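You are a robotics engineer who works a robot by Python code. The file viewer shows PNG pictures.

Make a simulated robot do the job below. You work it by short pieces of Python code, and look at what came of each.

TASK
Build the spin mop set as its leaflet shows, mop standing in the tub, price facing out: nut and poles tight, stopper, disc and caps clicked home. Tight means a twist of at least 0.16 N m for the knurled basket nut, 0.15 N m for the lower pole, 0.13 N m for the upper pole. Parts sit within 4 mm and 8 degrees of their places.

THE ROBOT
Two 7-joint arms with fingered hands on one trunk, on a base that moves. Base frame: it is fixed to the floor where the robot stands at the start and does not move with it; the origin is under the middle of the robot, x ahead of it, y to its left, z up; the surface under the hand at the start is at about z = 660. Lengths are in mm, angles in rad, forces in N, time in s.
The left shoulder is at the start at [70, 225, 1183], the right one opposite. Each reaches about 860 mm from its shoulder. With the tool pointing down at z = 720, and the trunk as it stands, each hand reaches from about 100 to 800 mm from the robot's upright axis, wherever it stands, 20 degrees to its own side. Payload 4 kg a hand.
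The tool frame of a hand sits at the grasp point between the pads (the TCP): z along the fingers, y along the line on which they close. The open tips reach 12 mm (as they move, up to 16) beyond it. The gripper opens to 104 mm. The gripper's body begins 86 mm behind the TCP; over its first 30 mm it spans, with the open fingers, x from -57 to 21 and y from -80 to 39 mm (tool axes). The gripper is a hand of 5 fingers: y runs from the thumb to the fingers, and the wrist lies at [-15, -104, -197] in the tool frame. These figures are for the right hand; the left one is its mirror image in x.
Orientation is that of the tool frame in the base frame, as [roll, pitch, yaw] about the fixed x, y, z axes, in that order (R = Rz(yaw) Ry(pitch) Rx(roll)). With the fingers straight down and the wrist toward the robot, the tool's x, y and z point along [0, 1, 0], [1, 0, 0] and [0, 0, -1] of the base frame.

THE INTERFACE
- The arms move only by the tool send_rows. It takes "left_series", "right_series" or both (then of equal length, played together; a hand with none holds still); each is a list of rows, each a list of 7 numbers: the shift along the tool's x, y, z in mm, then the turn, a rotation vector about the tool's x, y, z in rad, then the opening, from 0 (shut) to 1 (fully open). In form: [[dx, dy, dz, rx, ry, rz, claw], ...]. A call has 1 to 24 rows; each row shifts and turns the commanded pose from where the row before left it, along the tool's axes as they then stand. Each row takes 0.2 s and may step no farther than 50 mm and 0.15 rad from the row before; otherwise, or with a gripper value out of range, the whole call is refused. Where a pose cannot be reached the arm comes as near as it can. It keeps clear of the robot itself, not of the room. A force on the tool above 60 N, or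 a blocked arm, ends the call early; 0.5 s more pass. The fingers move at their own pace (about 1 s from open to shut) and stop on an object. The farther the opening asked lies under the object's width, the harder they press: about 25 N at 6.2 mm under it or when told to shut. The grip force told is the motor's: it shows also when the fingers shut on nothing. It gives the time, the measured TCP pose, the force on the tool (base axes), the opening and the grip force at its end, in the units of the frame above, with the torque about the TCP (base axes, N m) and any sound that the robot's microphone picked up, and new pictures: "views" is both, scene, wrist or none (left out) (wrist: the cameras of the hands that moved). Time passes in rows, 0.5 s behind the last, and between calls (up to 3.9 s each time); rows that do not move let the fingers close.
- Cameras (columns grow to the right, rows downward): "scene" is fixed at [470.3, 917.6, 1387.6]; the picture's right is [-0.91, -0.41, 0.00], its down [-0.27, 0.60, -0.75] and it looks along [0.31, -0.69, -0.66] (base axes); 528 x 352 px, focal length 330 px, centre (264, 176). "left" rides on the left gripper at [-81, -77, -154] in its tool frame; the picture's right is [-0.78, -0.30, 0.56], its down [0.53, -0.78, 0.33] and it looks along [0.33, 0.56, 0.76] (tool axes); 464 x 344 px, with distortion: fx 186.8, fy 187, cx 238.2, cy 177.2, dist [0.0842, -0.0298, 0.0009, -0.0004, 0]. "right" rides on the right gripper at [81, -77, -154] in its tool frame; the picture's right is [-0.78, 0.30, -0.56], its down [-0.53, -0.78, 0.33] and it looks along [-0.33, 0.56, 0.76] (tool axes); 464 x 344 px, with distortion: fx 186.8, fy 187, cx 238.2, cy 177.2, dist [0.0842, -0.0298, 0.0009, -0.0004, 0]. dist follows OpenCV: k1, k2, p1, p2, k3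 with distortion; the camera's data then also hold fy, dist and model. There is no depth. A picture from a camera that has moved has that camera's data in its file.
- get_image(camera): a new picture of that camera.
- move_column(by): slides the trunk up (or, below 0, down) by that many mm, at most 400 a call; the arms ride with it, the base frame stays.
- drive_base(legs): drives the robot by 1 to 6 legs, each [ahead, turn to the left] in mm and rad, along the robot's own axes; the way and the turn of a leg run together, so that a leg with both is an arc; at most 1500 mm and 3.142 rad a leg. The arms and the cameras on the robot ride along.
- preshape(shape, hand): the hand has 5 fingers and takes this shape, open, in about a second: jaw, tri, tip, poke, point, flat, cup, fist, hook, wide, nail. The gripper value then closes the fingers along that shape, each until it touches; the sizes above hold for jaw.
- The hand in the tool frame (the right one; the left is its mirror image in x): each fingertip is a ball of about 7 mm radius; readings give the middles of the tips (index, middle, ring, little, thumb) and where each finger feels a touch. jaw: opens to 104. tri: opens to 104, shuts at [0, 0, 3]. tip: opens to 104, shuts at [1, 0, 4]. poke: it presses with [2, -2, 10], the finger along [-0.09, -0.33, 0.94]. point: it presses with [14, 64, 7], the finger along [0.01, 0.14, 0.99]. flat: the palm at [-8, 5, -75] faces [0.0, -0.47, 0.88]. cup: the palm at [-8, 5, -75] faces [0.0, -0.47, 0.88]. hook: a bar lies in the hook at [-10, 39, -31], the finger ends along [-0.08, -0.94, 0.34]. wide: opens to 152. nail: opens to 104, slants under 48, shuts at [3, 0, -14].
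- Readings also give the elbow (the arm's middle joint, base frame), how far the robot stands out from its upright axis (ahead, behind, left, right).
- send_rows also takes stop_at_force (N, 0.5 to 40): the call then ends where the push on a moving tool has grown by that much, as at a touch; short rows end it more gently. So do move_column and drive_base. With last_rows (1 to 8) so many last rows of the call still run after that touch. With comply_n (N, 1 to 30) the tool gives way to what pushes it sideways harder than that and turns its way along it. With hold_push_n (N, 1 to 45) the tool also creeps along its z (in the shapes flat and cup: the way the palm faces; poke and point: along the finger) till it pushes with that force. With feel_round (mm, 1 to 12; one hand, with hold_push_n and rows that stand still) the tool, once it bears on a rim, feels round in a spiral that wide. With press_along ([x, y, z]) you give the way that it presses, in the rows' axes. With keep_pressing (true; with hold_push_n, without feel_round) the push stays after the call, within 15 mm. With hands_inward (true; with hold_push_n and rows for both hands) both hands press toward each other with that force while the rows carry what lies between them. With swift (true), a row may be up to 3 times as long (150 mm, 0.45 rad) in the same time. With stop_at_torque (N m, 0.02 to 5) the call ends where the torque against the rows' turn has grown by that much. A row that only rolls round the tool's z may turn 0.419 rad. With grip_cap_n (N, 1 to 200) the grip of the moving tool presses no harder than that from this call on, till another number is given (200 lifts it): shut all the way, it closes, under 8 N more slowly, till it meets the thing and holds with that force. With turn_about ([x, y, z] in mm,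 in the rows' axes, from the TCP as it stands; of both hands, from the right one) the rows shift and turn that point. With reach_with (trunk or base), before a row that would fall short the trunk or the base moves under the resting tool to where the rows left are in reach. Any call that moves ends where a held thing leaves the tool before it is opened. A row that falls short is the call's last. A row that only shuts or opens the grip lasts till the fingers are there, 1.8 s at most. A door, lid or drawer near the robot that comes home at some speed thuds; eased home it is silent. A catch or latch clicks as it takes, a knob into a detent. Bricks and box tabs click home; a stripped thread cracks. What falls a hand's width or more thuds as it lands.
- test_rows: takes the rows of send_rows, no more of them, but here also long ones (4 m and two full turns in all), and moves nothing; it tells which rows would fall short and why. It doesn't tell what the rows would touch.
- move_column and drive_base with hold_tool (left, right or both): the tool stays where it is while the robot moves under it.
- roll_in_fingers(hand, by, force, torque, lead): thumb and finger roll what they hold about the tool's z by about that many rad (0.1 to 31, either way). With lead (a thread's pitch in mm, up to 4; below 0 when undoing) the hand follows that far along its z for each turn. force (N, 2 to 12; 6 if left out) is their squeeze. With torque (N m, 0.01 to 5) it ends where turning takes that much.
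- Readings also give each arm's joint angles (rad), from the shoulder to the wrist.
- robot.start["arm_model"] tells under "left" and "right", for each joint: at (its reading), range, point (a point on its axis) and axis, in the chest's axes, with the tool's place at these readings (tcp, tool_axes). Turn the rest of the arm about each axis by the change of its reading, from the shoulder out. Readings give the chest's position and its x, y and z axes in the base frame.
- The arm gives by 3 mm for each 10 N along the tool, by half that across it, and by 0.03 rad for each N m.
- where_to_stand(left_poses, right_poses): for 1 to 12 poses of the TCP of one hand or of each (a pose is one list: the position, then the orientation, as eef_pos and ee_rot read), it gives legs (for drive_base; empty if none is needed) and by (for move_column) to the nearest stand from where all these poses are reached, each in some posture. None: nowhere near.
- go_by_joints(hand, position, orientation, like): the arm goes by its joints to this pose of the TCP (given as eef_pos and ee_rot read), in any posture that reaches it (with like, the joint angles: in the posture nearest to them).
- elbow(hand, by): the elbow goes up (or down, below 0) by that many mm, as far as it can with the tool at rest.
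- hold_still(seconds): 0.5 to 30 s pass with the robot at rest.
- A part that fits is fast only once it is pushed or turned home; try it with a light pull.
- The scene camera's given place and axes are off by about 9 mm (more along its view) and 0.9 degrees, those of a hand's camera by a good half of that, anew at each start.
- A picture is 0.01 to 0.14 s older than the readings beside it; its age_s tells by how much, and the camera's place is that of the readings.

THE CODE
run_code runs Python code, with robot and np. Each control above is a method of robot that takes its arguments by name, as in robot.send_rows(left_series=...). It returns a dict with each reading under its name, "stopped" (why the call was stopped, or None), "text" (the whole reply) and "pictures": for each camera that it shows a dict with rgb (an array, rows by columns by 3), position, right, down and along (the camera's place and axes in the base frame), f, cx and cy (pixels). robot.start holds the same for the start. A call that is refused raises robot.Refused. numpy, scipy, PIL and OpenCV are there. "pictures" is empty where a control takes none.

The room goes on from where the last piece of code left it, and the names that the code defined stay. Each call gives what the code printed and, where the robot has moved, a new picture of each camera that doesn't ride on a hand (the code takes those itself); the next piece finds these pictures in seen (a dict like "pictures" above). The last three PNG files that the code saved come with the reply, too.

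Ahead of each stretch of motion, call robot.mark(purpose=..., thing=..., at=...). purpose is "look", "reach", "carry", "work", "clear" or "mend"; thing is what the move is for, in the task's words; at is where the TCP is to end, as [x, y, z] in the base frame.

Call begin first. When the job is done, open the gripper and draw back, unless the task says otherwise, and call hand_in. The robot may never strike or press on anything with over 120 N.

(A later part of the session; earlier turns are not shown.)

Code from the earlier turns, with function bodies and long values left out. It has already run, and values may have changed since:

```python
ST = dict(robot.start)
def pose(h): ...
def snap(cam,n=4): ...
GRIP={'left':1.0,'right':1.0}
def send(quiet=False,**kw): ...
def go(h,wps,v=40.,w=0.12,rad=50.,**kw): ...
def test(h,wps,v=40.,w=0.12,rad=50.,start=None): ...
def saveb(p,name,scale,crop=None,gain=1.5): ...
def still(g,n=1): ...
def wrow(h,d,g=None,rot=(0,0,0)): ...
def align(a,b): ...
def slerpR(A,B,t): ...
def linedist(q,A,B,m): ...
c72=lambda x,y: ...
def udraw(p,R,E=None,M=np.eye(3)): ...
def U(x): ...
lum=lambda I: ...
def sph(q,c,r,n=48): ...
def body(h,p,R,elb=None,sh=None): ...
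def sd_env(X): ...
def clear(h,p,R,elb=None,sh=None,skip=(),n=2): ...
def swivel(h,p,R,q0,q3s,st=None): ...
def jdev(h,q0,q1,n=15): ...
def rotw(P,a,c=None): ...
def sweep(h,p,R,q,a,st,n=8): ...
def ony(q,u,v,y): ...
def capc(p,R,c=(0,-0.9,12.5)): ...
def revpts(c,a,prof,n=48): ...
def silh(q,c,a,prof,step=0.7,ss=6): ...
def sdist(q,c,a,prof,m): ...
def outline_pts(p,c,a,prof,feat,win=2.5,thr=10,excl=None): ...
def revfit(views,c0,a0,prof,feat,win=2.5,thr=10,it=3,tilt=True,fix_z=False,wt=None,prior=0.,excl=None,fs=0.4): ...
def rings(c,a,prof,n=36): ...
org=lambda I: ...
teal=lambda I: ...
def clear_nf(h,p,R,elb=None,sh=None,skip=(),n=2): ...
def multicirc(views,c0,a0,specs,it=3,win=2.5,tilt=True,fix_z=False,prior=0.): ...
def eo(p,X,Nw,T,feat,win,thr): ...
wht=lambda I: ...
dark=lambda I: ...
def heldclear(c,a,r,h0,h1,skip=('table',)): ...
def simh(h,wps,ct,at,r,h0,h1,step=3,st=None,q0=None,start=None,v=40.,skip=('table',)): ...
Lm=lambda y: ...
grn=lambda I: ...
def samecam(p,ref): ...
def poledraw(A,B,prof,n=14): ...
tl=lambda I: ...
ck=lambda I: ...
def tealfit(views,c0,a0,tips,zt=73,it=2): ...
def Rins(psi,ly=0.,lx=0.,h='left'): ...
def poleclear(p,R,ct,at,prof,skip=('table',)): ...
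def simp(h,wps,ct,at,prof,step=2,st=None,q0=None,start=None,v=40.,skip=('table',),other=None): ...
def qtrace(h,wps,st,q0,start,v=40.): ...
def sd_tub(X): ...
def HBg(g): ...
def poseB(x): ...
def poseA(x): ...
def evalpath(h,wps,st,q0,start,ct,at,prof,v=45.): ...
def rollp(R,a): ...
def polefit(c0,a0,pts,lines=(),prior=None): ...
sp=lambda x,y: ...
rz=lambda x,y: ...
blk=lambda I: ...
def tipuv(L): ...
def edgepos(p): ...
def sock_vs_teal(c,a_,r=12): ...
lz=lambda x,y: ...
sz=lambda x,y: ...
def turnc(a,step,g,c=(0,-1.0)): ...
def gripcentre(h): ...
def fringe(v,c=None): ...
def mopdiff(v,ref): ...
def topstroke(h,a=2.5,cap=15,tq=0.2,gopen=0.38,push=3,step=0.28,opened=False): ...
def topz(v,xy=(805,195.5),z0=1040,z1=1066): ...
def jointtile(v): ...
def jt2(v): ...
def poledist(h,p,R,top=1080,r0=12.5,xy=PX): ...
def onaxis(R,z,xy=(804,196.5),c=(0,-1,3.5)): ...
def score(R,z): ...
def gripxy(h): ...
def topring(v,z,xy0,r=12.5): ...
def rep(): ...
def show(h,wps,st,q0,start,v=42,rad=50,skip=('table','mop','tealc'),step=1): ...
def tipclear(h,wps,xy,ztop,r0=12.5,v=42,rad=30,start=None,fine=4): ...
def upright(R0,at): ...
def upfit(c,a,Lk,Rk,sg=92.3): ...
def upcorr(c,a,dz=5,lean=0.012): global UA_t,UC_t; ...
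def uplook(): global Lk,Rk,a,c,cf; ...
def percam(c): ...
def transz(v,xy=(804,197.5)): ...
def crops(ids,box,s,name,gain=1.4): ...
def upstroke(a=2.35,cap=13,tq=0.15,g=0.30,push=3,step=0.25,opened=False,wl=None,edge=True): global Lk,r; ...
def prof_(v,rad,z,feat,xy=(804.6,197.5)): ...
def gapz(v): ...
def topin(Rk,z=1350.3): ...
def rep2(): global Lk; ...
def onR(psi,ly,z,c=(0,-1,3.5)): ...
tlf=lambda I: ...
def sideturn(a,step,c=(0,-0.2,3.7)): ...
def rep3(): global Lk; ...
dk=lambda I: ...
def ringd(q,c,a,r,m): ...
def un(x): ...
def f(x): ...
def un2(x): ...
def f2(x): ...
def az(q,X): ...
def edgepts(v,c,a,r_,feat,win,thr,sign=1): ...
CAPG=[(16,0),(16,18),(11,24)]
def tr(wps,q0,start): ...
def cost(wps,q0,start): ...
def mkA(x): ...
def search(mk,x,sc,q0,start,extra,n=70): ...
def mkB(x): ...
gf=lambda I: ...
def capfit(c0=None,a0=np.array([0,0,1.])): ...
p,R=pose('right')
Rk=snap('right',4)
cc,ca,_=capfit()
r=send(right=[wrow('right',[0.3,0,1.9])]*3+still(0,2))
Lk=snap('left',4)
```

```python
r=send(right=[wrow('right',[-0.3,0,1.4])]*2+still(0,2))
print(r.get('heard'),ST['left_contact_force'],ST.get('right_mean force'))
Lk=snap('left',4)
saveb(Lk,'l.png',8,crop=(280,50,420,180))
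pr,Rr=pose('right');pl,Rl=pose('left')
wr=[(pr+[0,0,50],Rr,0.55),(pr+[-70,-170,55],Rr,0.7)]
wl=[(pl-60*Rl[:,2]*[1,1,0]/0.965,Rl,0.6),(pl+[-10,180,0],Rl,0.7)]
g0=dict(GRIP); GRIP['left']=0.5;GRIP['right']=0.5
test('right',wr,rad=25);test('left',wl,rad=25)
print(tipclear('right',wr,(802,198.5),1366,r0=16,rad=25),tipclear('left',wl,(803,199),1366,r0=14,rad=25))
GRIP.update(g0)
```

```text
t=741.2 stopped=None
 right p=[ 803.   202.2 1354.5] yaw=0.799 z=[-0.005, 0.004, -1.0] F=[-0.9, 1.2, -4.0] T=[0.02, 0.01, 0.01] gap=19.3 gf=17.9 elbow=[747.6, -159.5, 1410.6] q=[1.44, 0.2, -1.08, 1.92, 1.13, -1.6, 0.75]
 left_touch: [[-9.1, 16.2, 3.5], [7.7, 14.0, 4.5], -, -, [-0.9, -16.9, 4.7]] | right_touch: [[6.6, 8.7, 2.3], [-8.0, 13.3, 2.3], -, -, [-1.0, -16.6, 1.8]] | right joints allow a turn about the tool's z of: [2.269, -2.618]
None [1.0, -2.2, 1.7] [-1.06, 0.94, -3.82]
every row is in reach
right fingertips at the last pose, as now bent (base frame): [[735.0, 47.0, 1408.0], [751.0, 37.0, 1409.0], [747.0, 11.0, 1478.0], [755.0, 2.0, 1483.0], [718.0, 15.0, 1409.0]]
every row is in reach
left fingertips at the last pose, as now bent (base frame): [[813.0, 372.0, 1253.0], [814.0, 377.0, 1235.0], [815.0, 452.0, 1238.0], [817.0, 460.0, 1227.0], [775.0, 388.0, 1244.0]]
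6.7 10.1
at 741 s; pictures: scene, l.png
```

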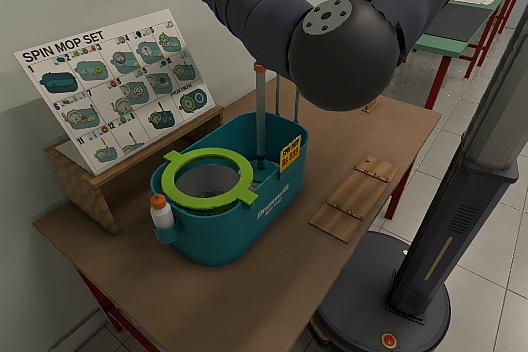

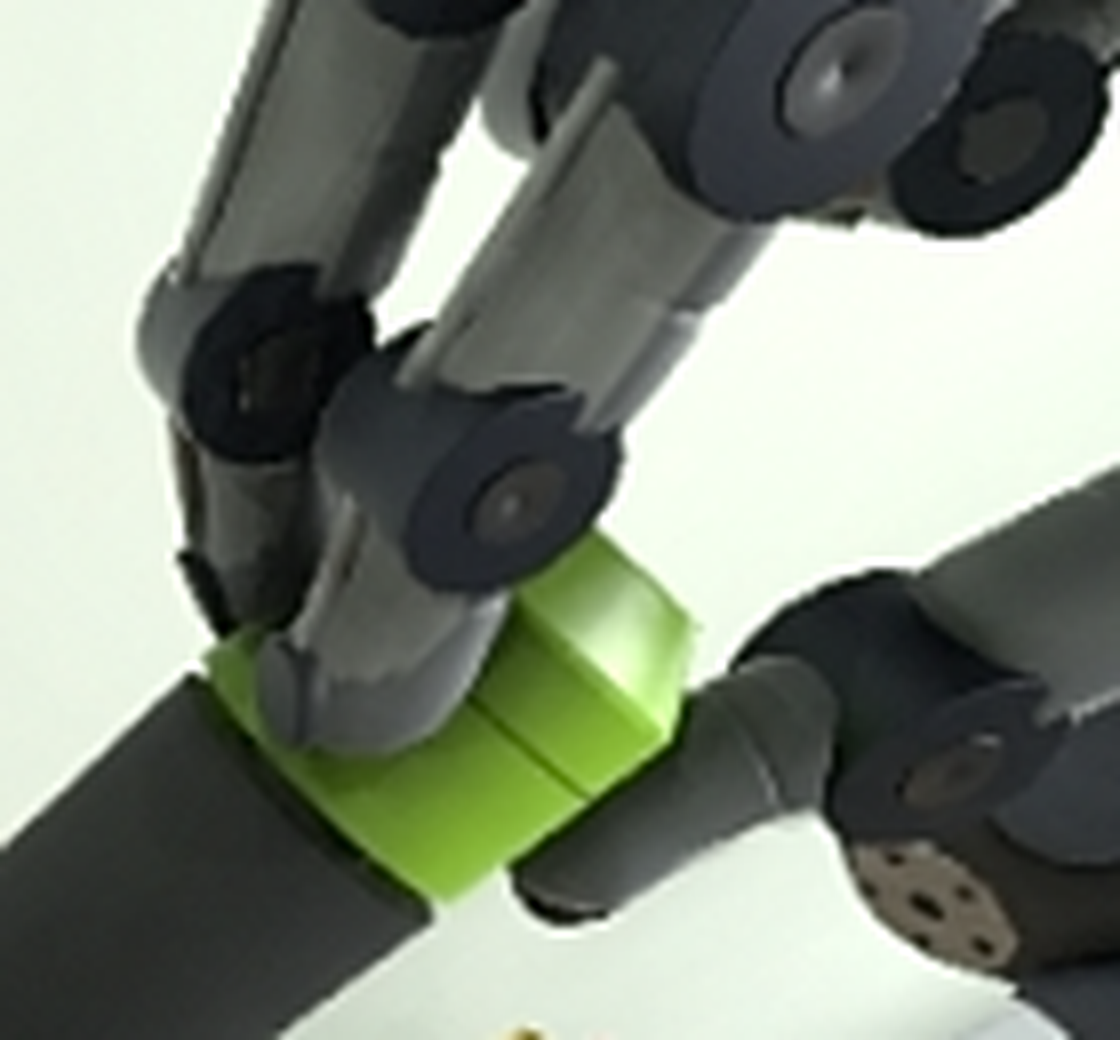

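```python
pr,Rr=pose('right')
end=pr+[-70,-170,55]
robot.mark(purpose='clear',thing='green cap',at=[float(x) for x in end])
r=send(right=[wrow('right',[0,0,-1.2],0.0),wrow('right',[0,0,0],0.55)])
print(r.get('heard'),ST['right_fingertips'],ST['left_contact_force'])
if ST['right_finger_gap']>45:
    pr,Rr=pose('right')
    wr=[(pr+[0,0,52],Rr,0.6),(end,Rr,0.7)]
    print(tipclear('right',wr,(802,198.5),1366,r0=16,rad=22))
    r=go('right',wr,v=36,rad=22)
    print(r.get('heard'),ST['left_contact_force'])
Lk=snap('left',4);Rk=snap('right',4)
saveb(Lk,'l.png',2);saveb(Rk,'r.png',2)
```

```text
t=743.7 stopped=None
 right p=[ 801.4  201.9 1354.5] yaw=0.799 z=[-0.004, 0.005, -1.0] F=[-0.6, 0.7, 0.4] T=[0.04, 0.01, 0.02] gap=57.3 gf=0.1 elbow=[748.2, -156.4, 1408.1] q=[1.44, 0.2, -1.08, 1.92, 1.13, -1.6, 0.75]
 left_touch: [[-9.2, 15.5, 3.7], [8.2, 14.7, 5.3], -, -, [-0.7, -15.9, 4.2]] | right joints allow a turn about the tool's z of: [2.269, -2.793]
None [[9.4, 36.1, 3.8], [-9.6, 36.3, 4.0], [-25.0, -7.9, -55.3], [-35.9, -9.3, -61.8], [-0.2, -37.0, 2.4]] [-0.5, 0.4, 1.3]
10.7
t=745.8 stopped=None
 right p=[ 733.    33.1 1410.5] yaw=0.801 z=[-0.005, 0.004, -1.0] F=[-0.6, 0.0, 0.1] T=[-0.01, 0.0, 0.0] gap=73.3 gf=0.0 elbow=[684.4, -309.3, 1429.0] q=[1.46, 0.7, -0.78, 2.29, 1.55, -1.69, 0.72]
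 left_touch: [[-9.0, 15.2, 3.4], [8.5, 14.6, 4.9], -, -, [-0.9, -15.3, 3.5]] | right joints allow a turn about the tool's z of: [2.967, -3.491]
None [-0.2, 0.0, 1.2]
at 746 s; pictures: scene, l.png, r.png
```

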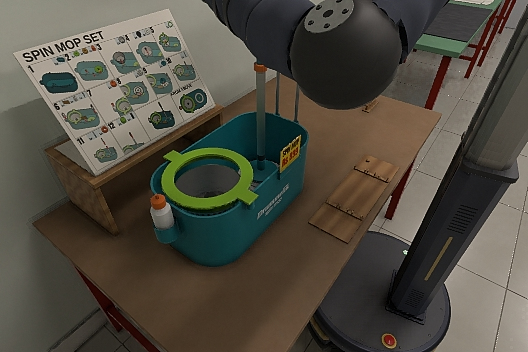

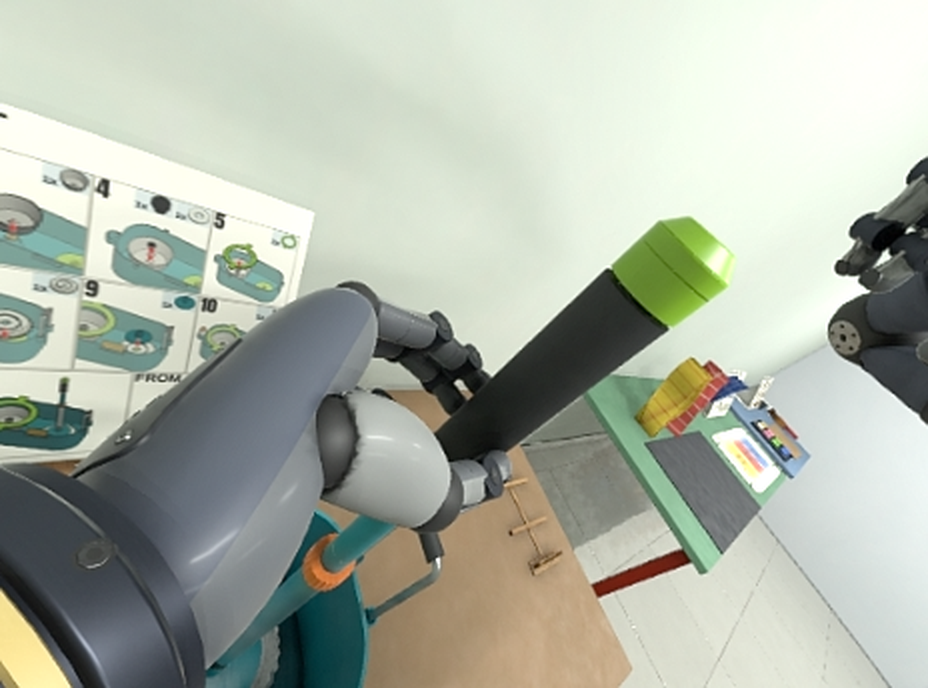

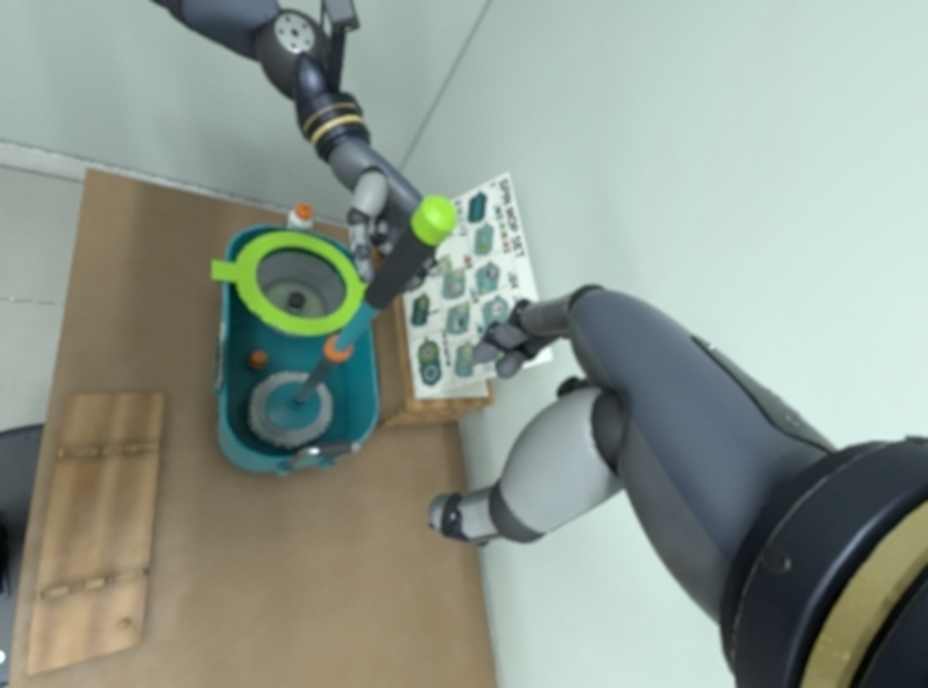

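```python
pl,Rl=pose('left')
end=pl+[-10,190,0]
robot.mark(purpose='clear',thing='mop',at=[float(x) for x in end])
r=send(left=still(0.55,1))
print(r.get('heard'),ST['left_fingertips'])
if ST['left_finger_gap']>45:
    pl,Rl=pose('left')
    wl=[(pl-60*Rl[:,2]*[1,1,0]/0.965,Rl,0.62),(end,Rl,0.7)]
    print(tipclear('left',wl,(803,199),1366,r0=14,rad=25))
    r=go('left',wl,v=36,rad=25)
    print(r.get('heard'))
Lk=snap('left',6);Rk=snap('right',6);Sk=snap('scene',6)
saveb(Lk,'l.png',2.5,gain=1.2);saveb(Rk,'r.png',2.5,gain=1.2);saveb(Sk,'s.png',2.5,gain=1.2)
```

```text
t=747.5 stopped=None
 left p=[ 807.6  204.2 1244.5] yaw=-0.330 z=[-0.311, -0.914, -0.259] F=[0.0, 0.4, -0.1] T=[0.03, 0.03, 0.0] gap=58.0 gf=0.0 elbow=[525.9, 614.6, 1274.9] q=[0.4, 1.0, -0.66, 2.0, 2.11, -0.57, 0.27]
 left joints allow a turn about the tool's z of: [3.142, -3.142]
None [[-8.1, 35.6, 3.7], [8.8, 36.7, 3.8], [24.6, -6.9, -56.0], [35.5, -9.2, -62.0], [0.6, -37.0, 3.3]]
12.1
t=749.4 stopped=None
 left p=[ 794.9  395.  1246.5] yaw=-0.330 z=[-0.311, -0.914, -0.261] F=[0.1, 0.0, 0.3] T=[0.0, -0.03, 0.02] gap=75.3 gf=0.0 elbow=[449.4, 644.6, 1296.7] q=[-0.07, 1.14, -0.02, 1.73, 2.48, -1.08, -0.08]
 left joints allow a turn about the tool's z of: [1.571, -2.793]
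None
Traceback (most recent call last):
  File "code390", line 13, in <module>
    saveb(Lk,'l.png',2.5,gain=1.2);saveb(Rk,'r.png',2.5,gain=1.2);saveb(Sk,'s.png',2.5,gain=1.2)
    ~~~~~^^^^^^^^^^^^^^^^^^^^^^^^^
  File "code12", line 5, in saveb
    q=dict(p); q['rgb']=np.clip(255*(np.asarray(p['rgb'])/255.*gain)**0.85,0,255); save(q,name,scale,crop)
                                                                                   ~~~~^^^^^^^^^^^^^^^^^^^
  File "code1", line 9, in save
    im = im.resize((im.width*scale, im.height*scale), Image.LANCZOS)
TypeError: 'float' object cannot be interpreted as an integer
at 749 s; pictures: scene
```

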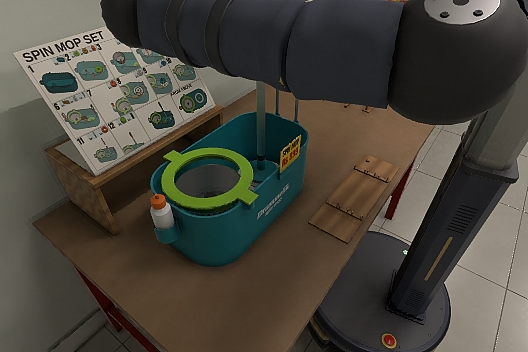

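```python
saveb(Lk,'l.png',3,gain=1.2);saveb(Rk,'r.png',6,crop=(70,70,270,260),gain=1.2);saveb(Sk,'s.png',5,crop=(120,80,340,280),gain=1.4)
```

```text
at 749 s; pictures: l.png, r.png, s.png
```

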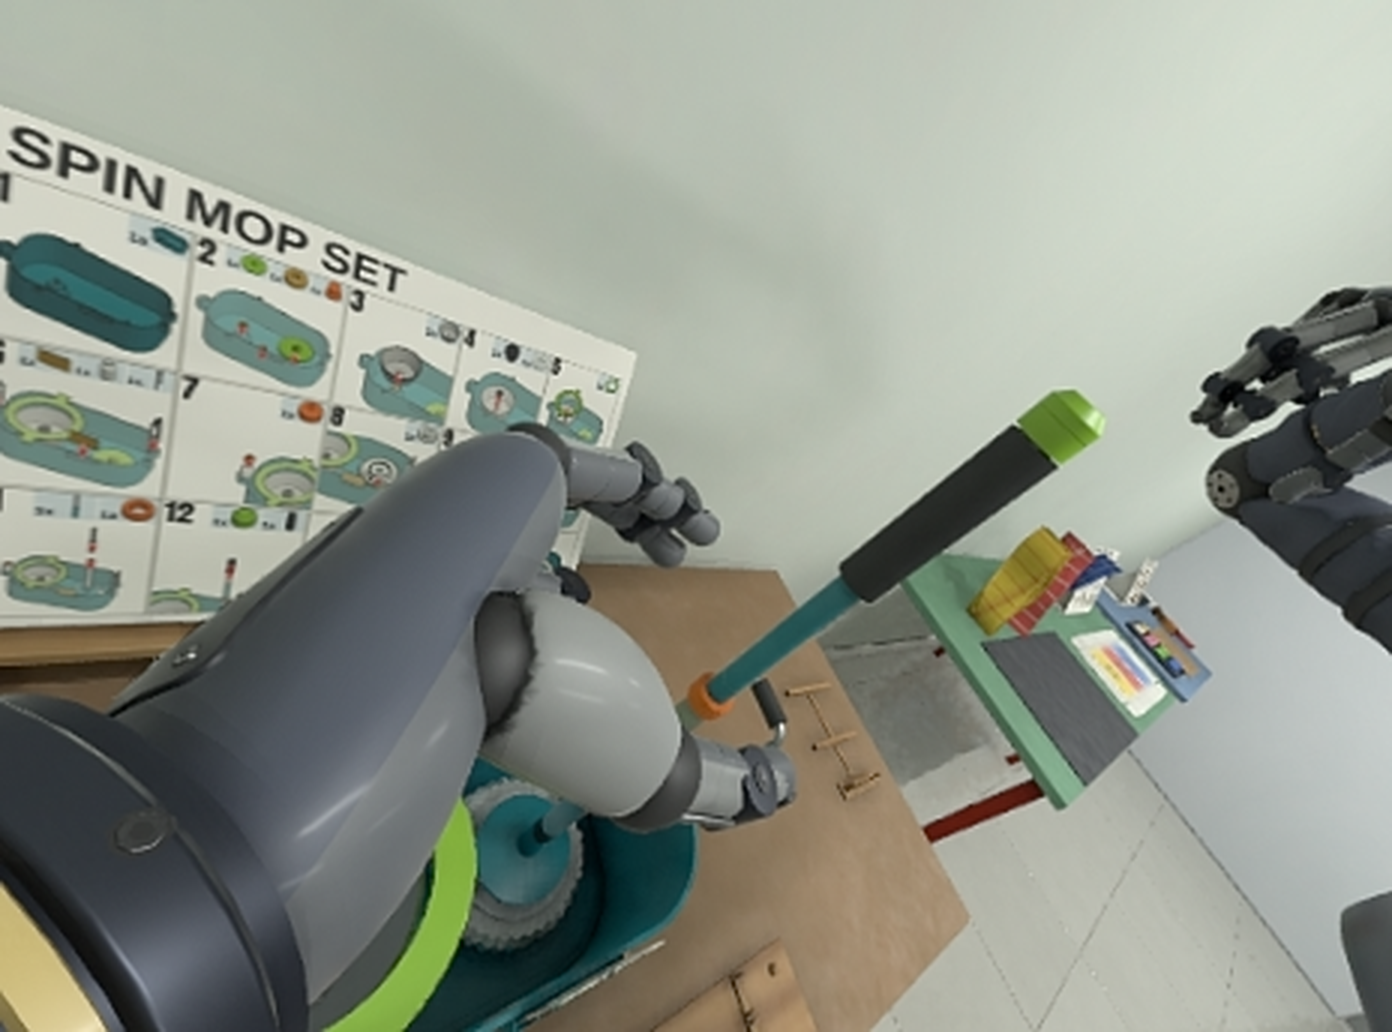

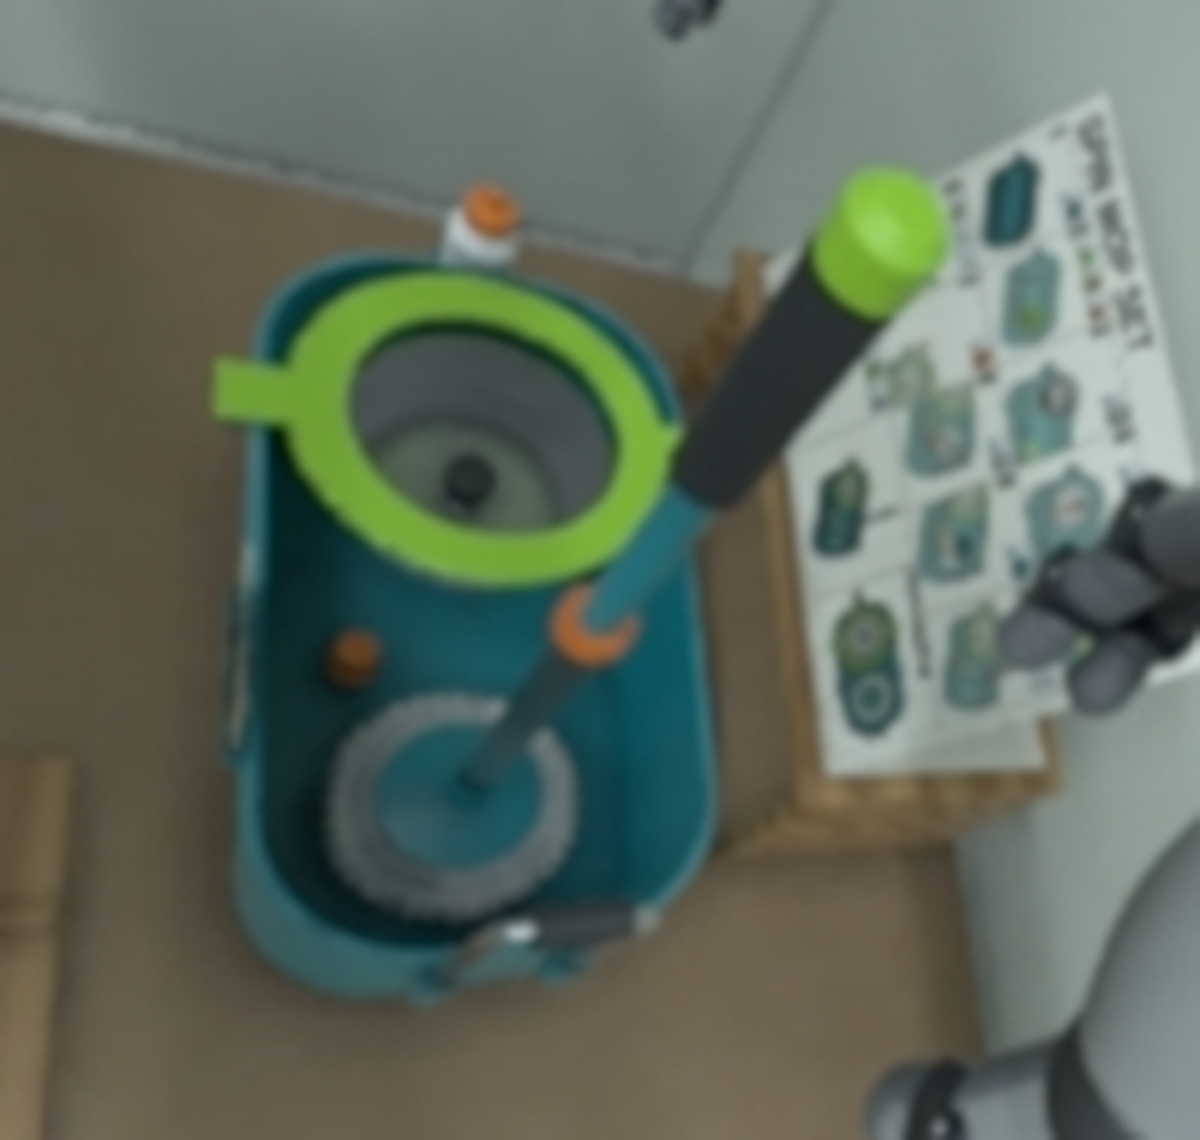

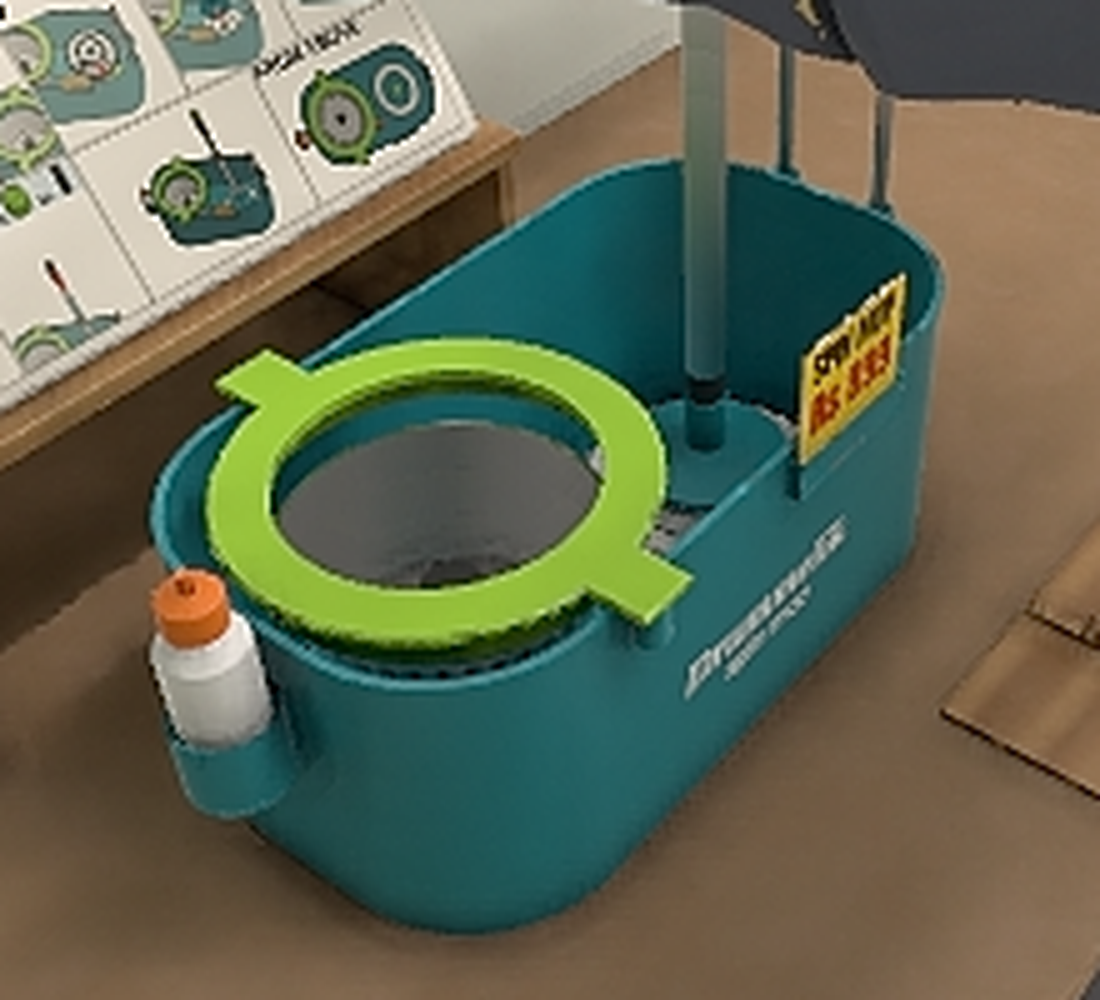

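```python
Lk=snap('left',6);Rk=snap('right',6)
cc,ca,i1=revfit([Lk,Rk],np.array([803,198.5,1339.5]),np.array([0,0,1.]),CAPG,lambda I:I[...,1]-I[...,2],win=4,thr=22,it=5,prior=2)
print(cc,ca,i1)
print('lean deg',np.degrees(np.arctan(np.hypot(cc[0]-803,cc[1]-198)/(cc[2]-700))))
saveb(Lk,'l.png',8,crop=(215,120,385,255),gain=1.2)
print(ST['left_contact_force'],ST['right_contact_force'])
```

```text
[ 801.92  199.3  1341.53] [-0.02  0.14  0.99] [(66, 0.16, -0.06), (61, 0.49, 0.04)]
lean deg 0.15089704973177598
[0.1, 0.0, 0.3] [-0.3, 0.2, -0.5]
at 749 s; pictures: l.png
```

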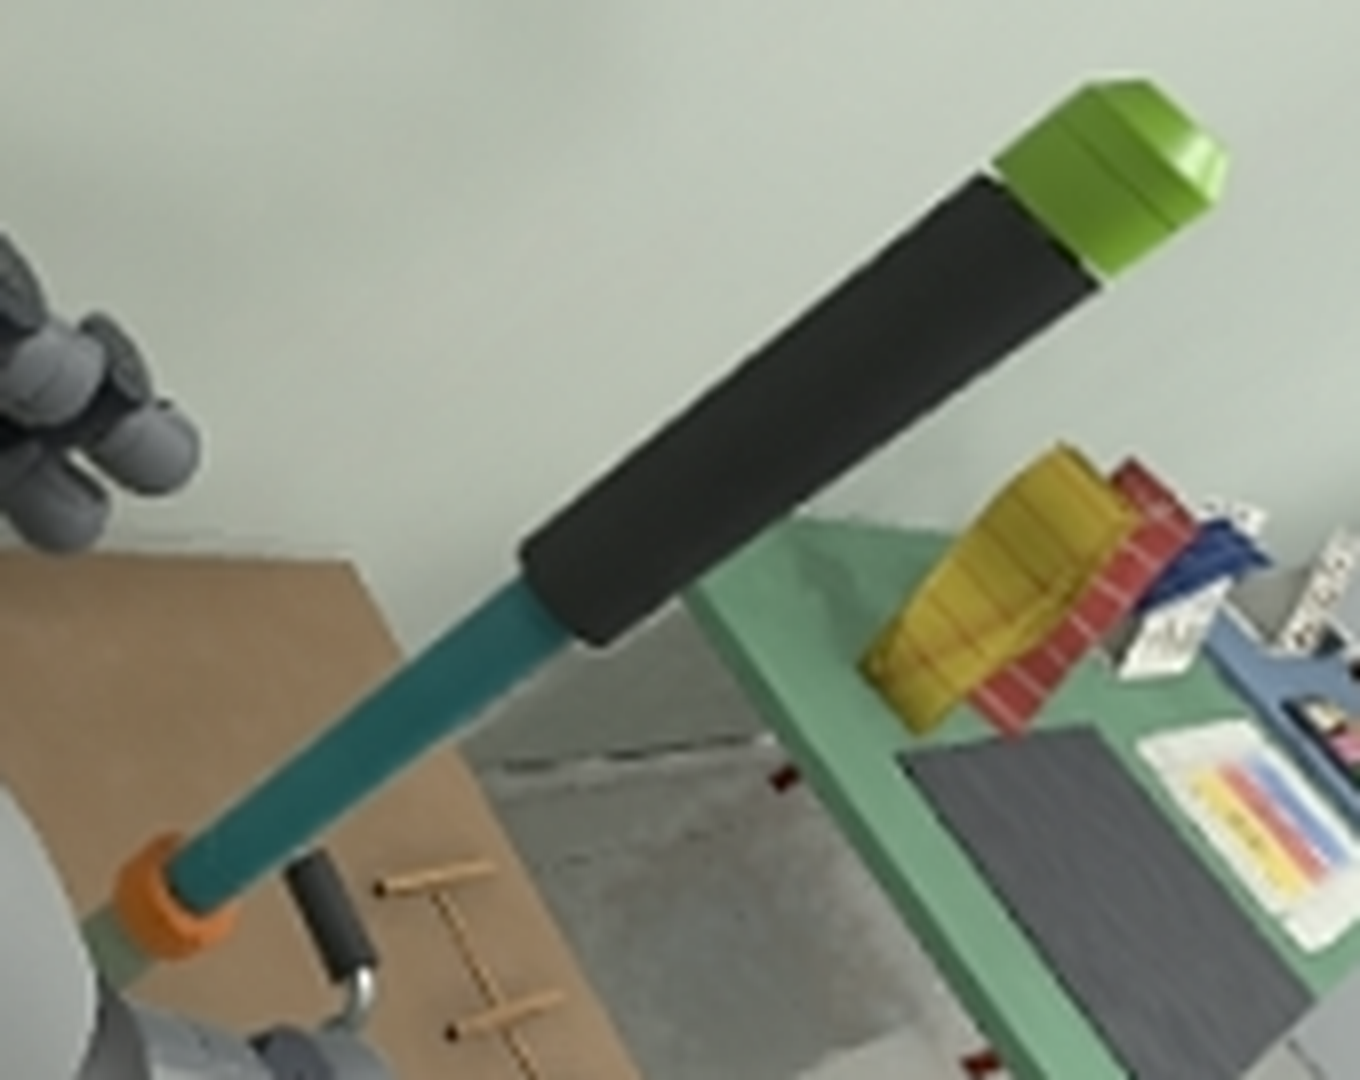

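Request:
hand_in()

```text
Handed in.
```

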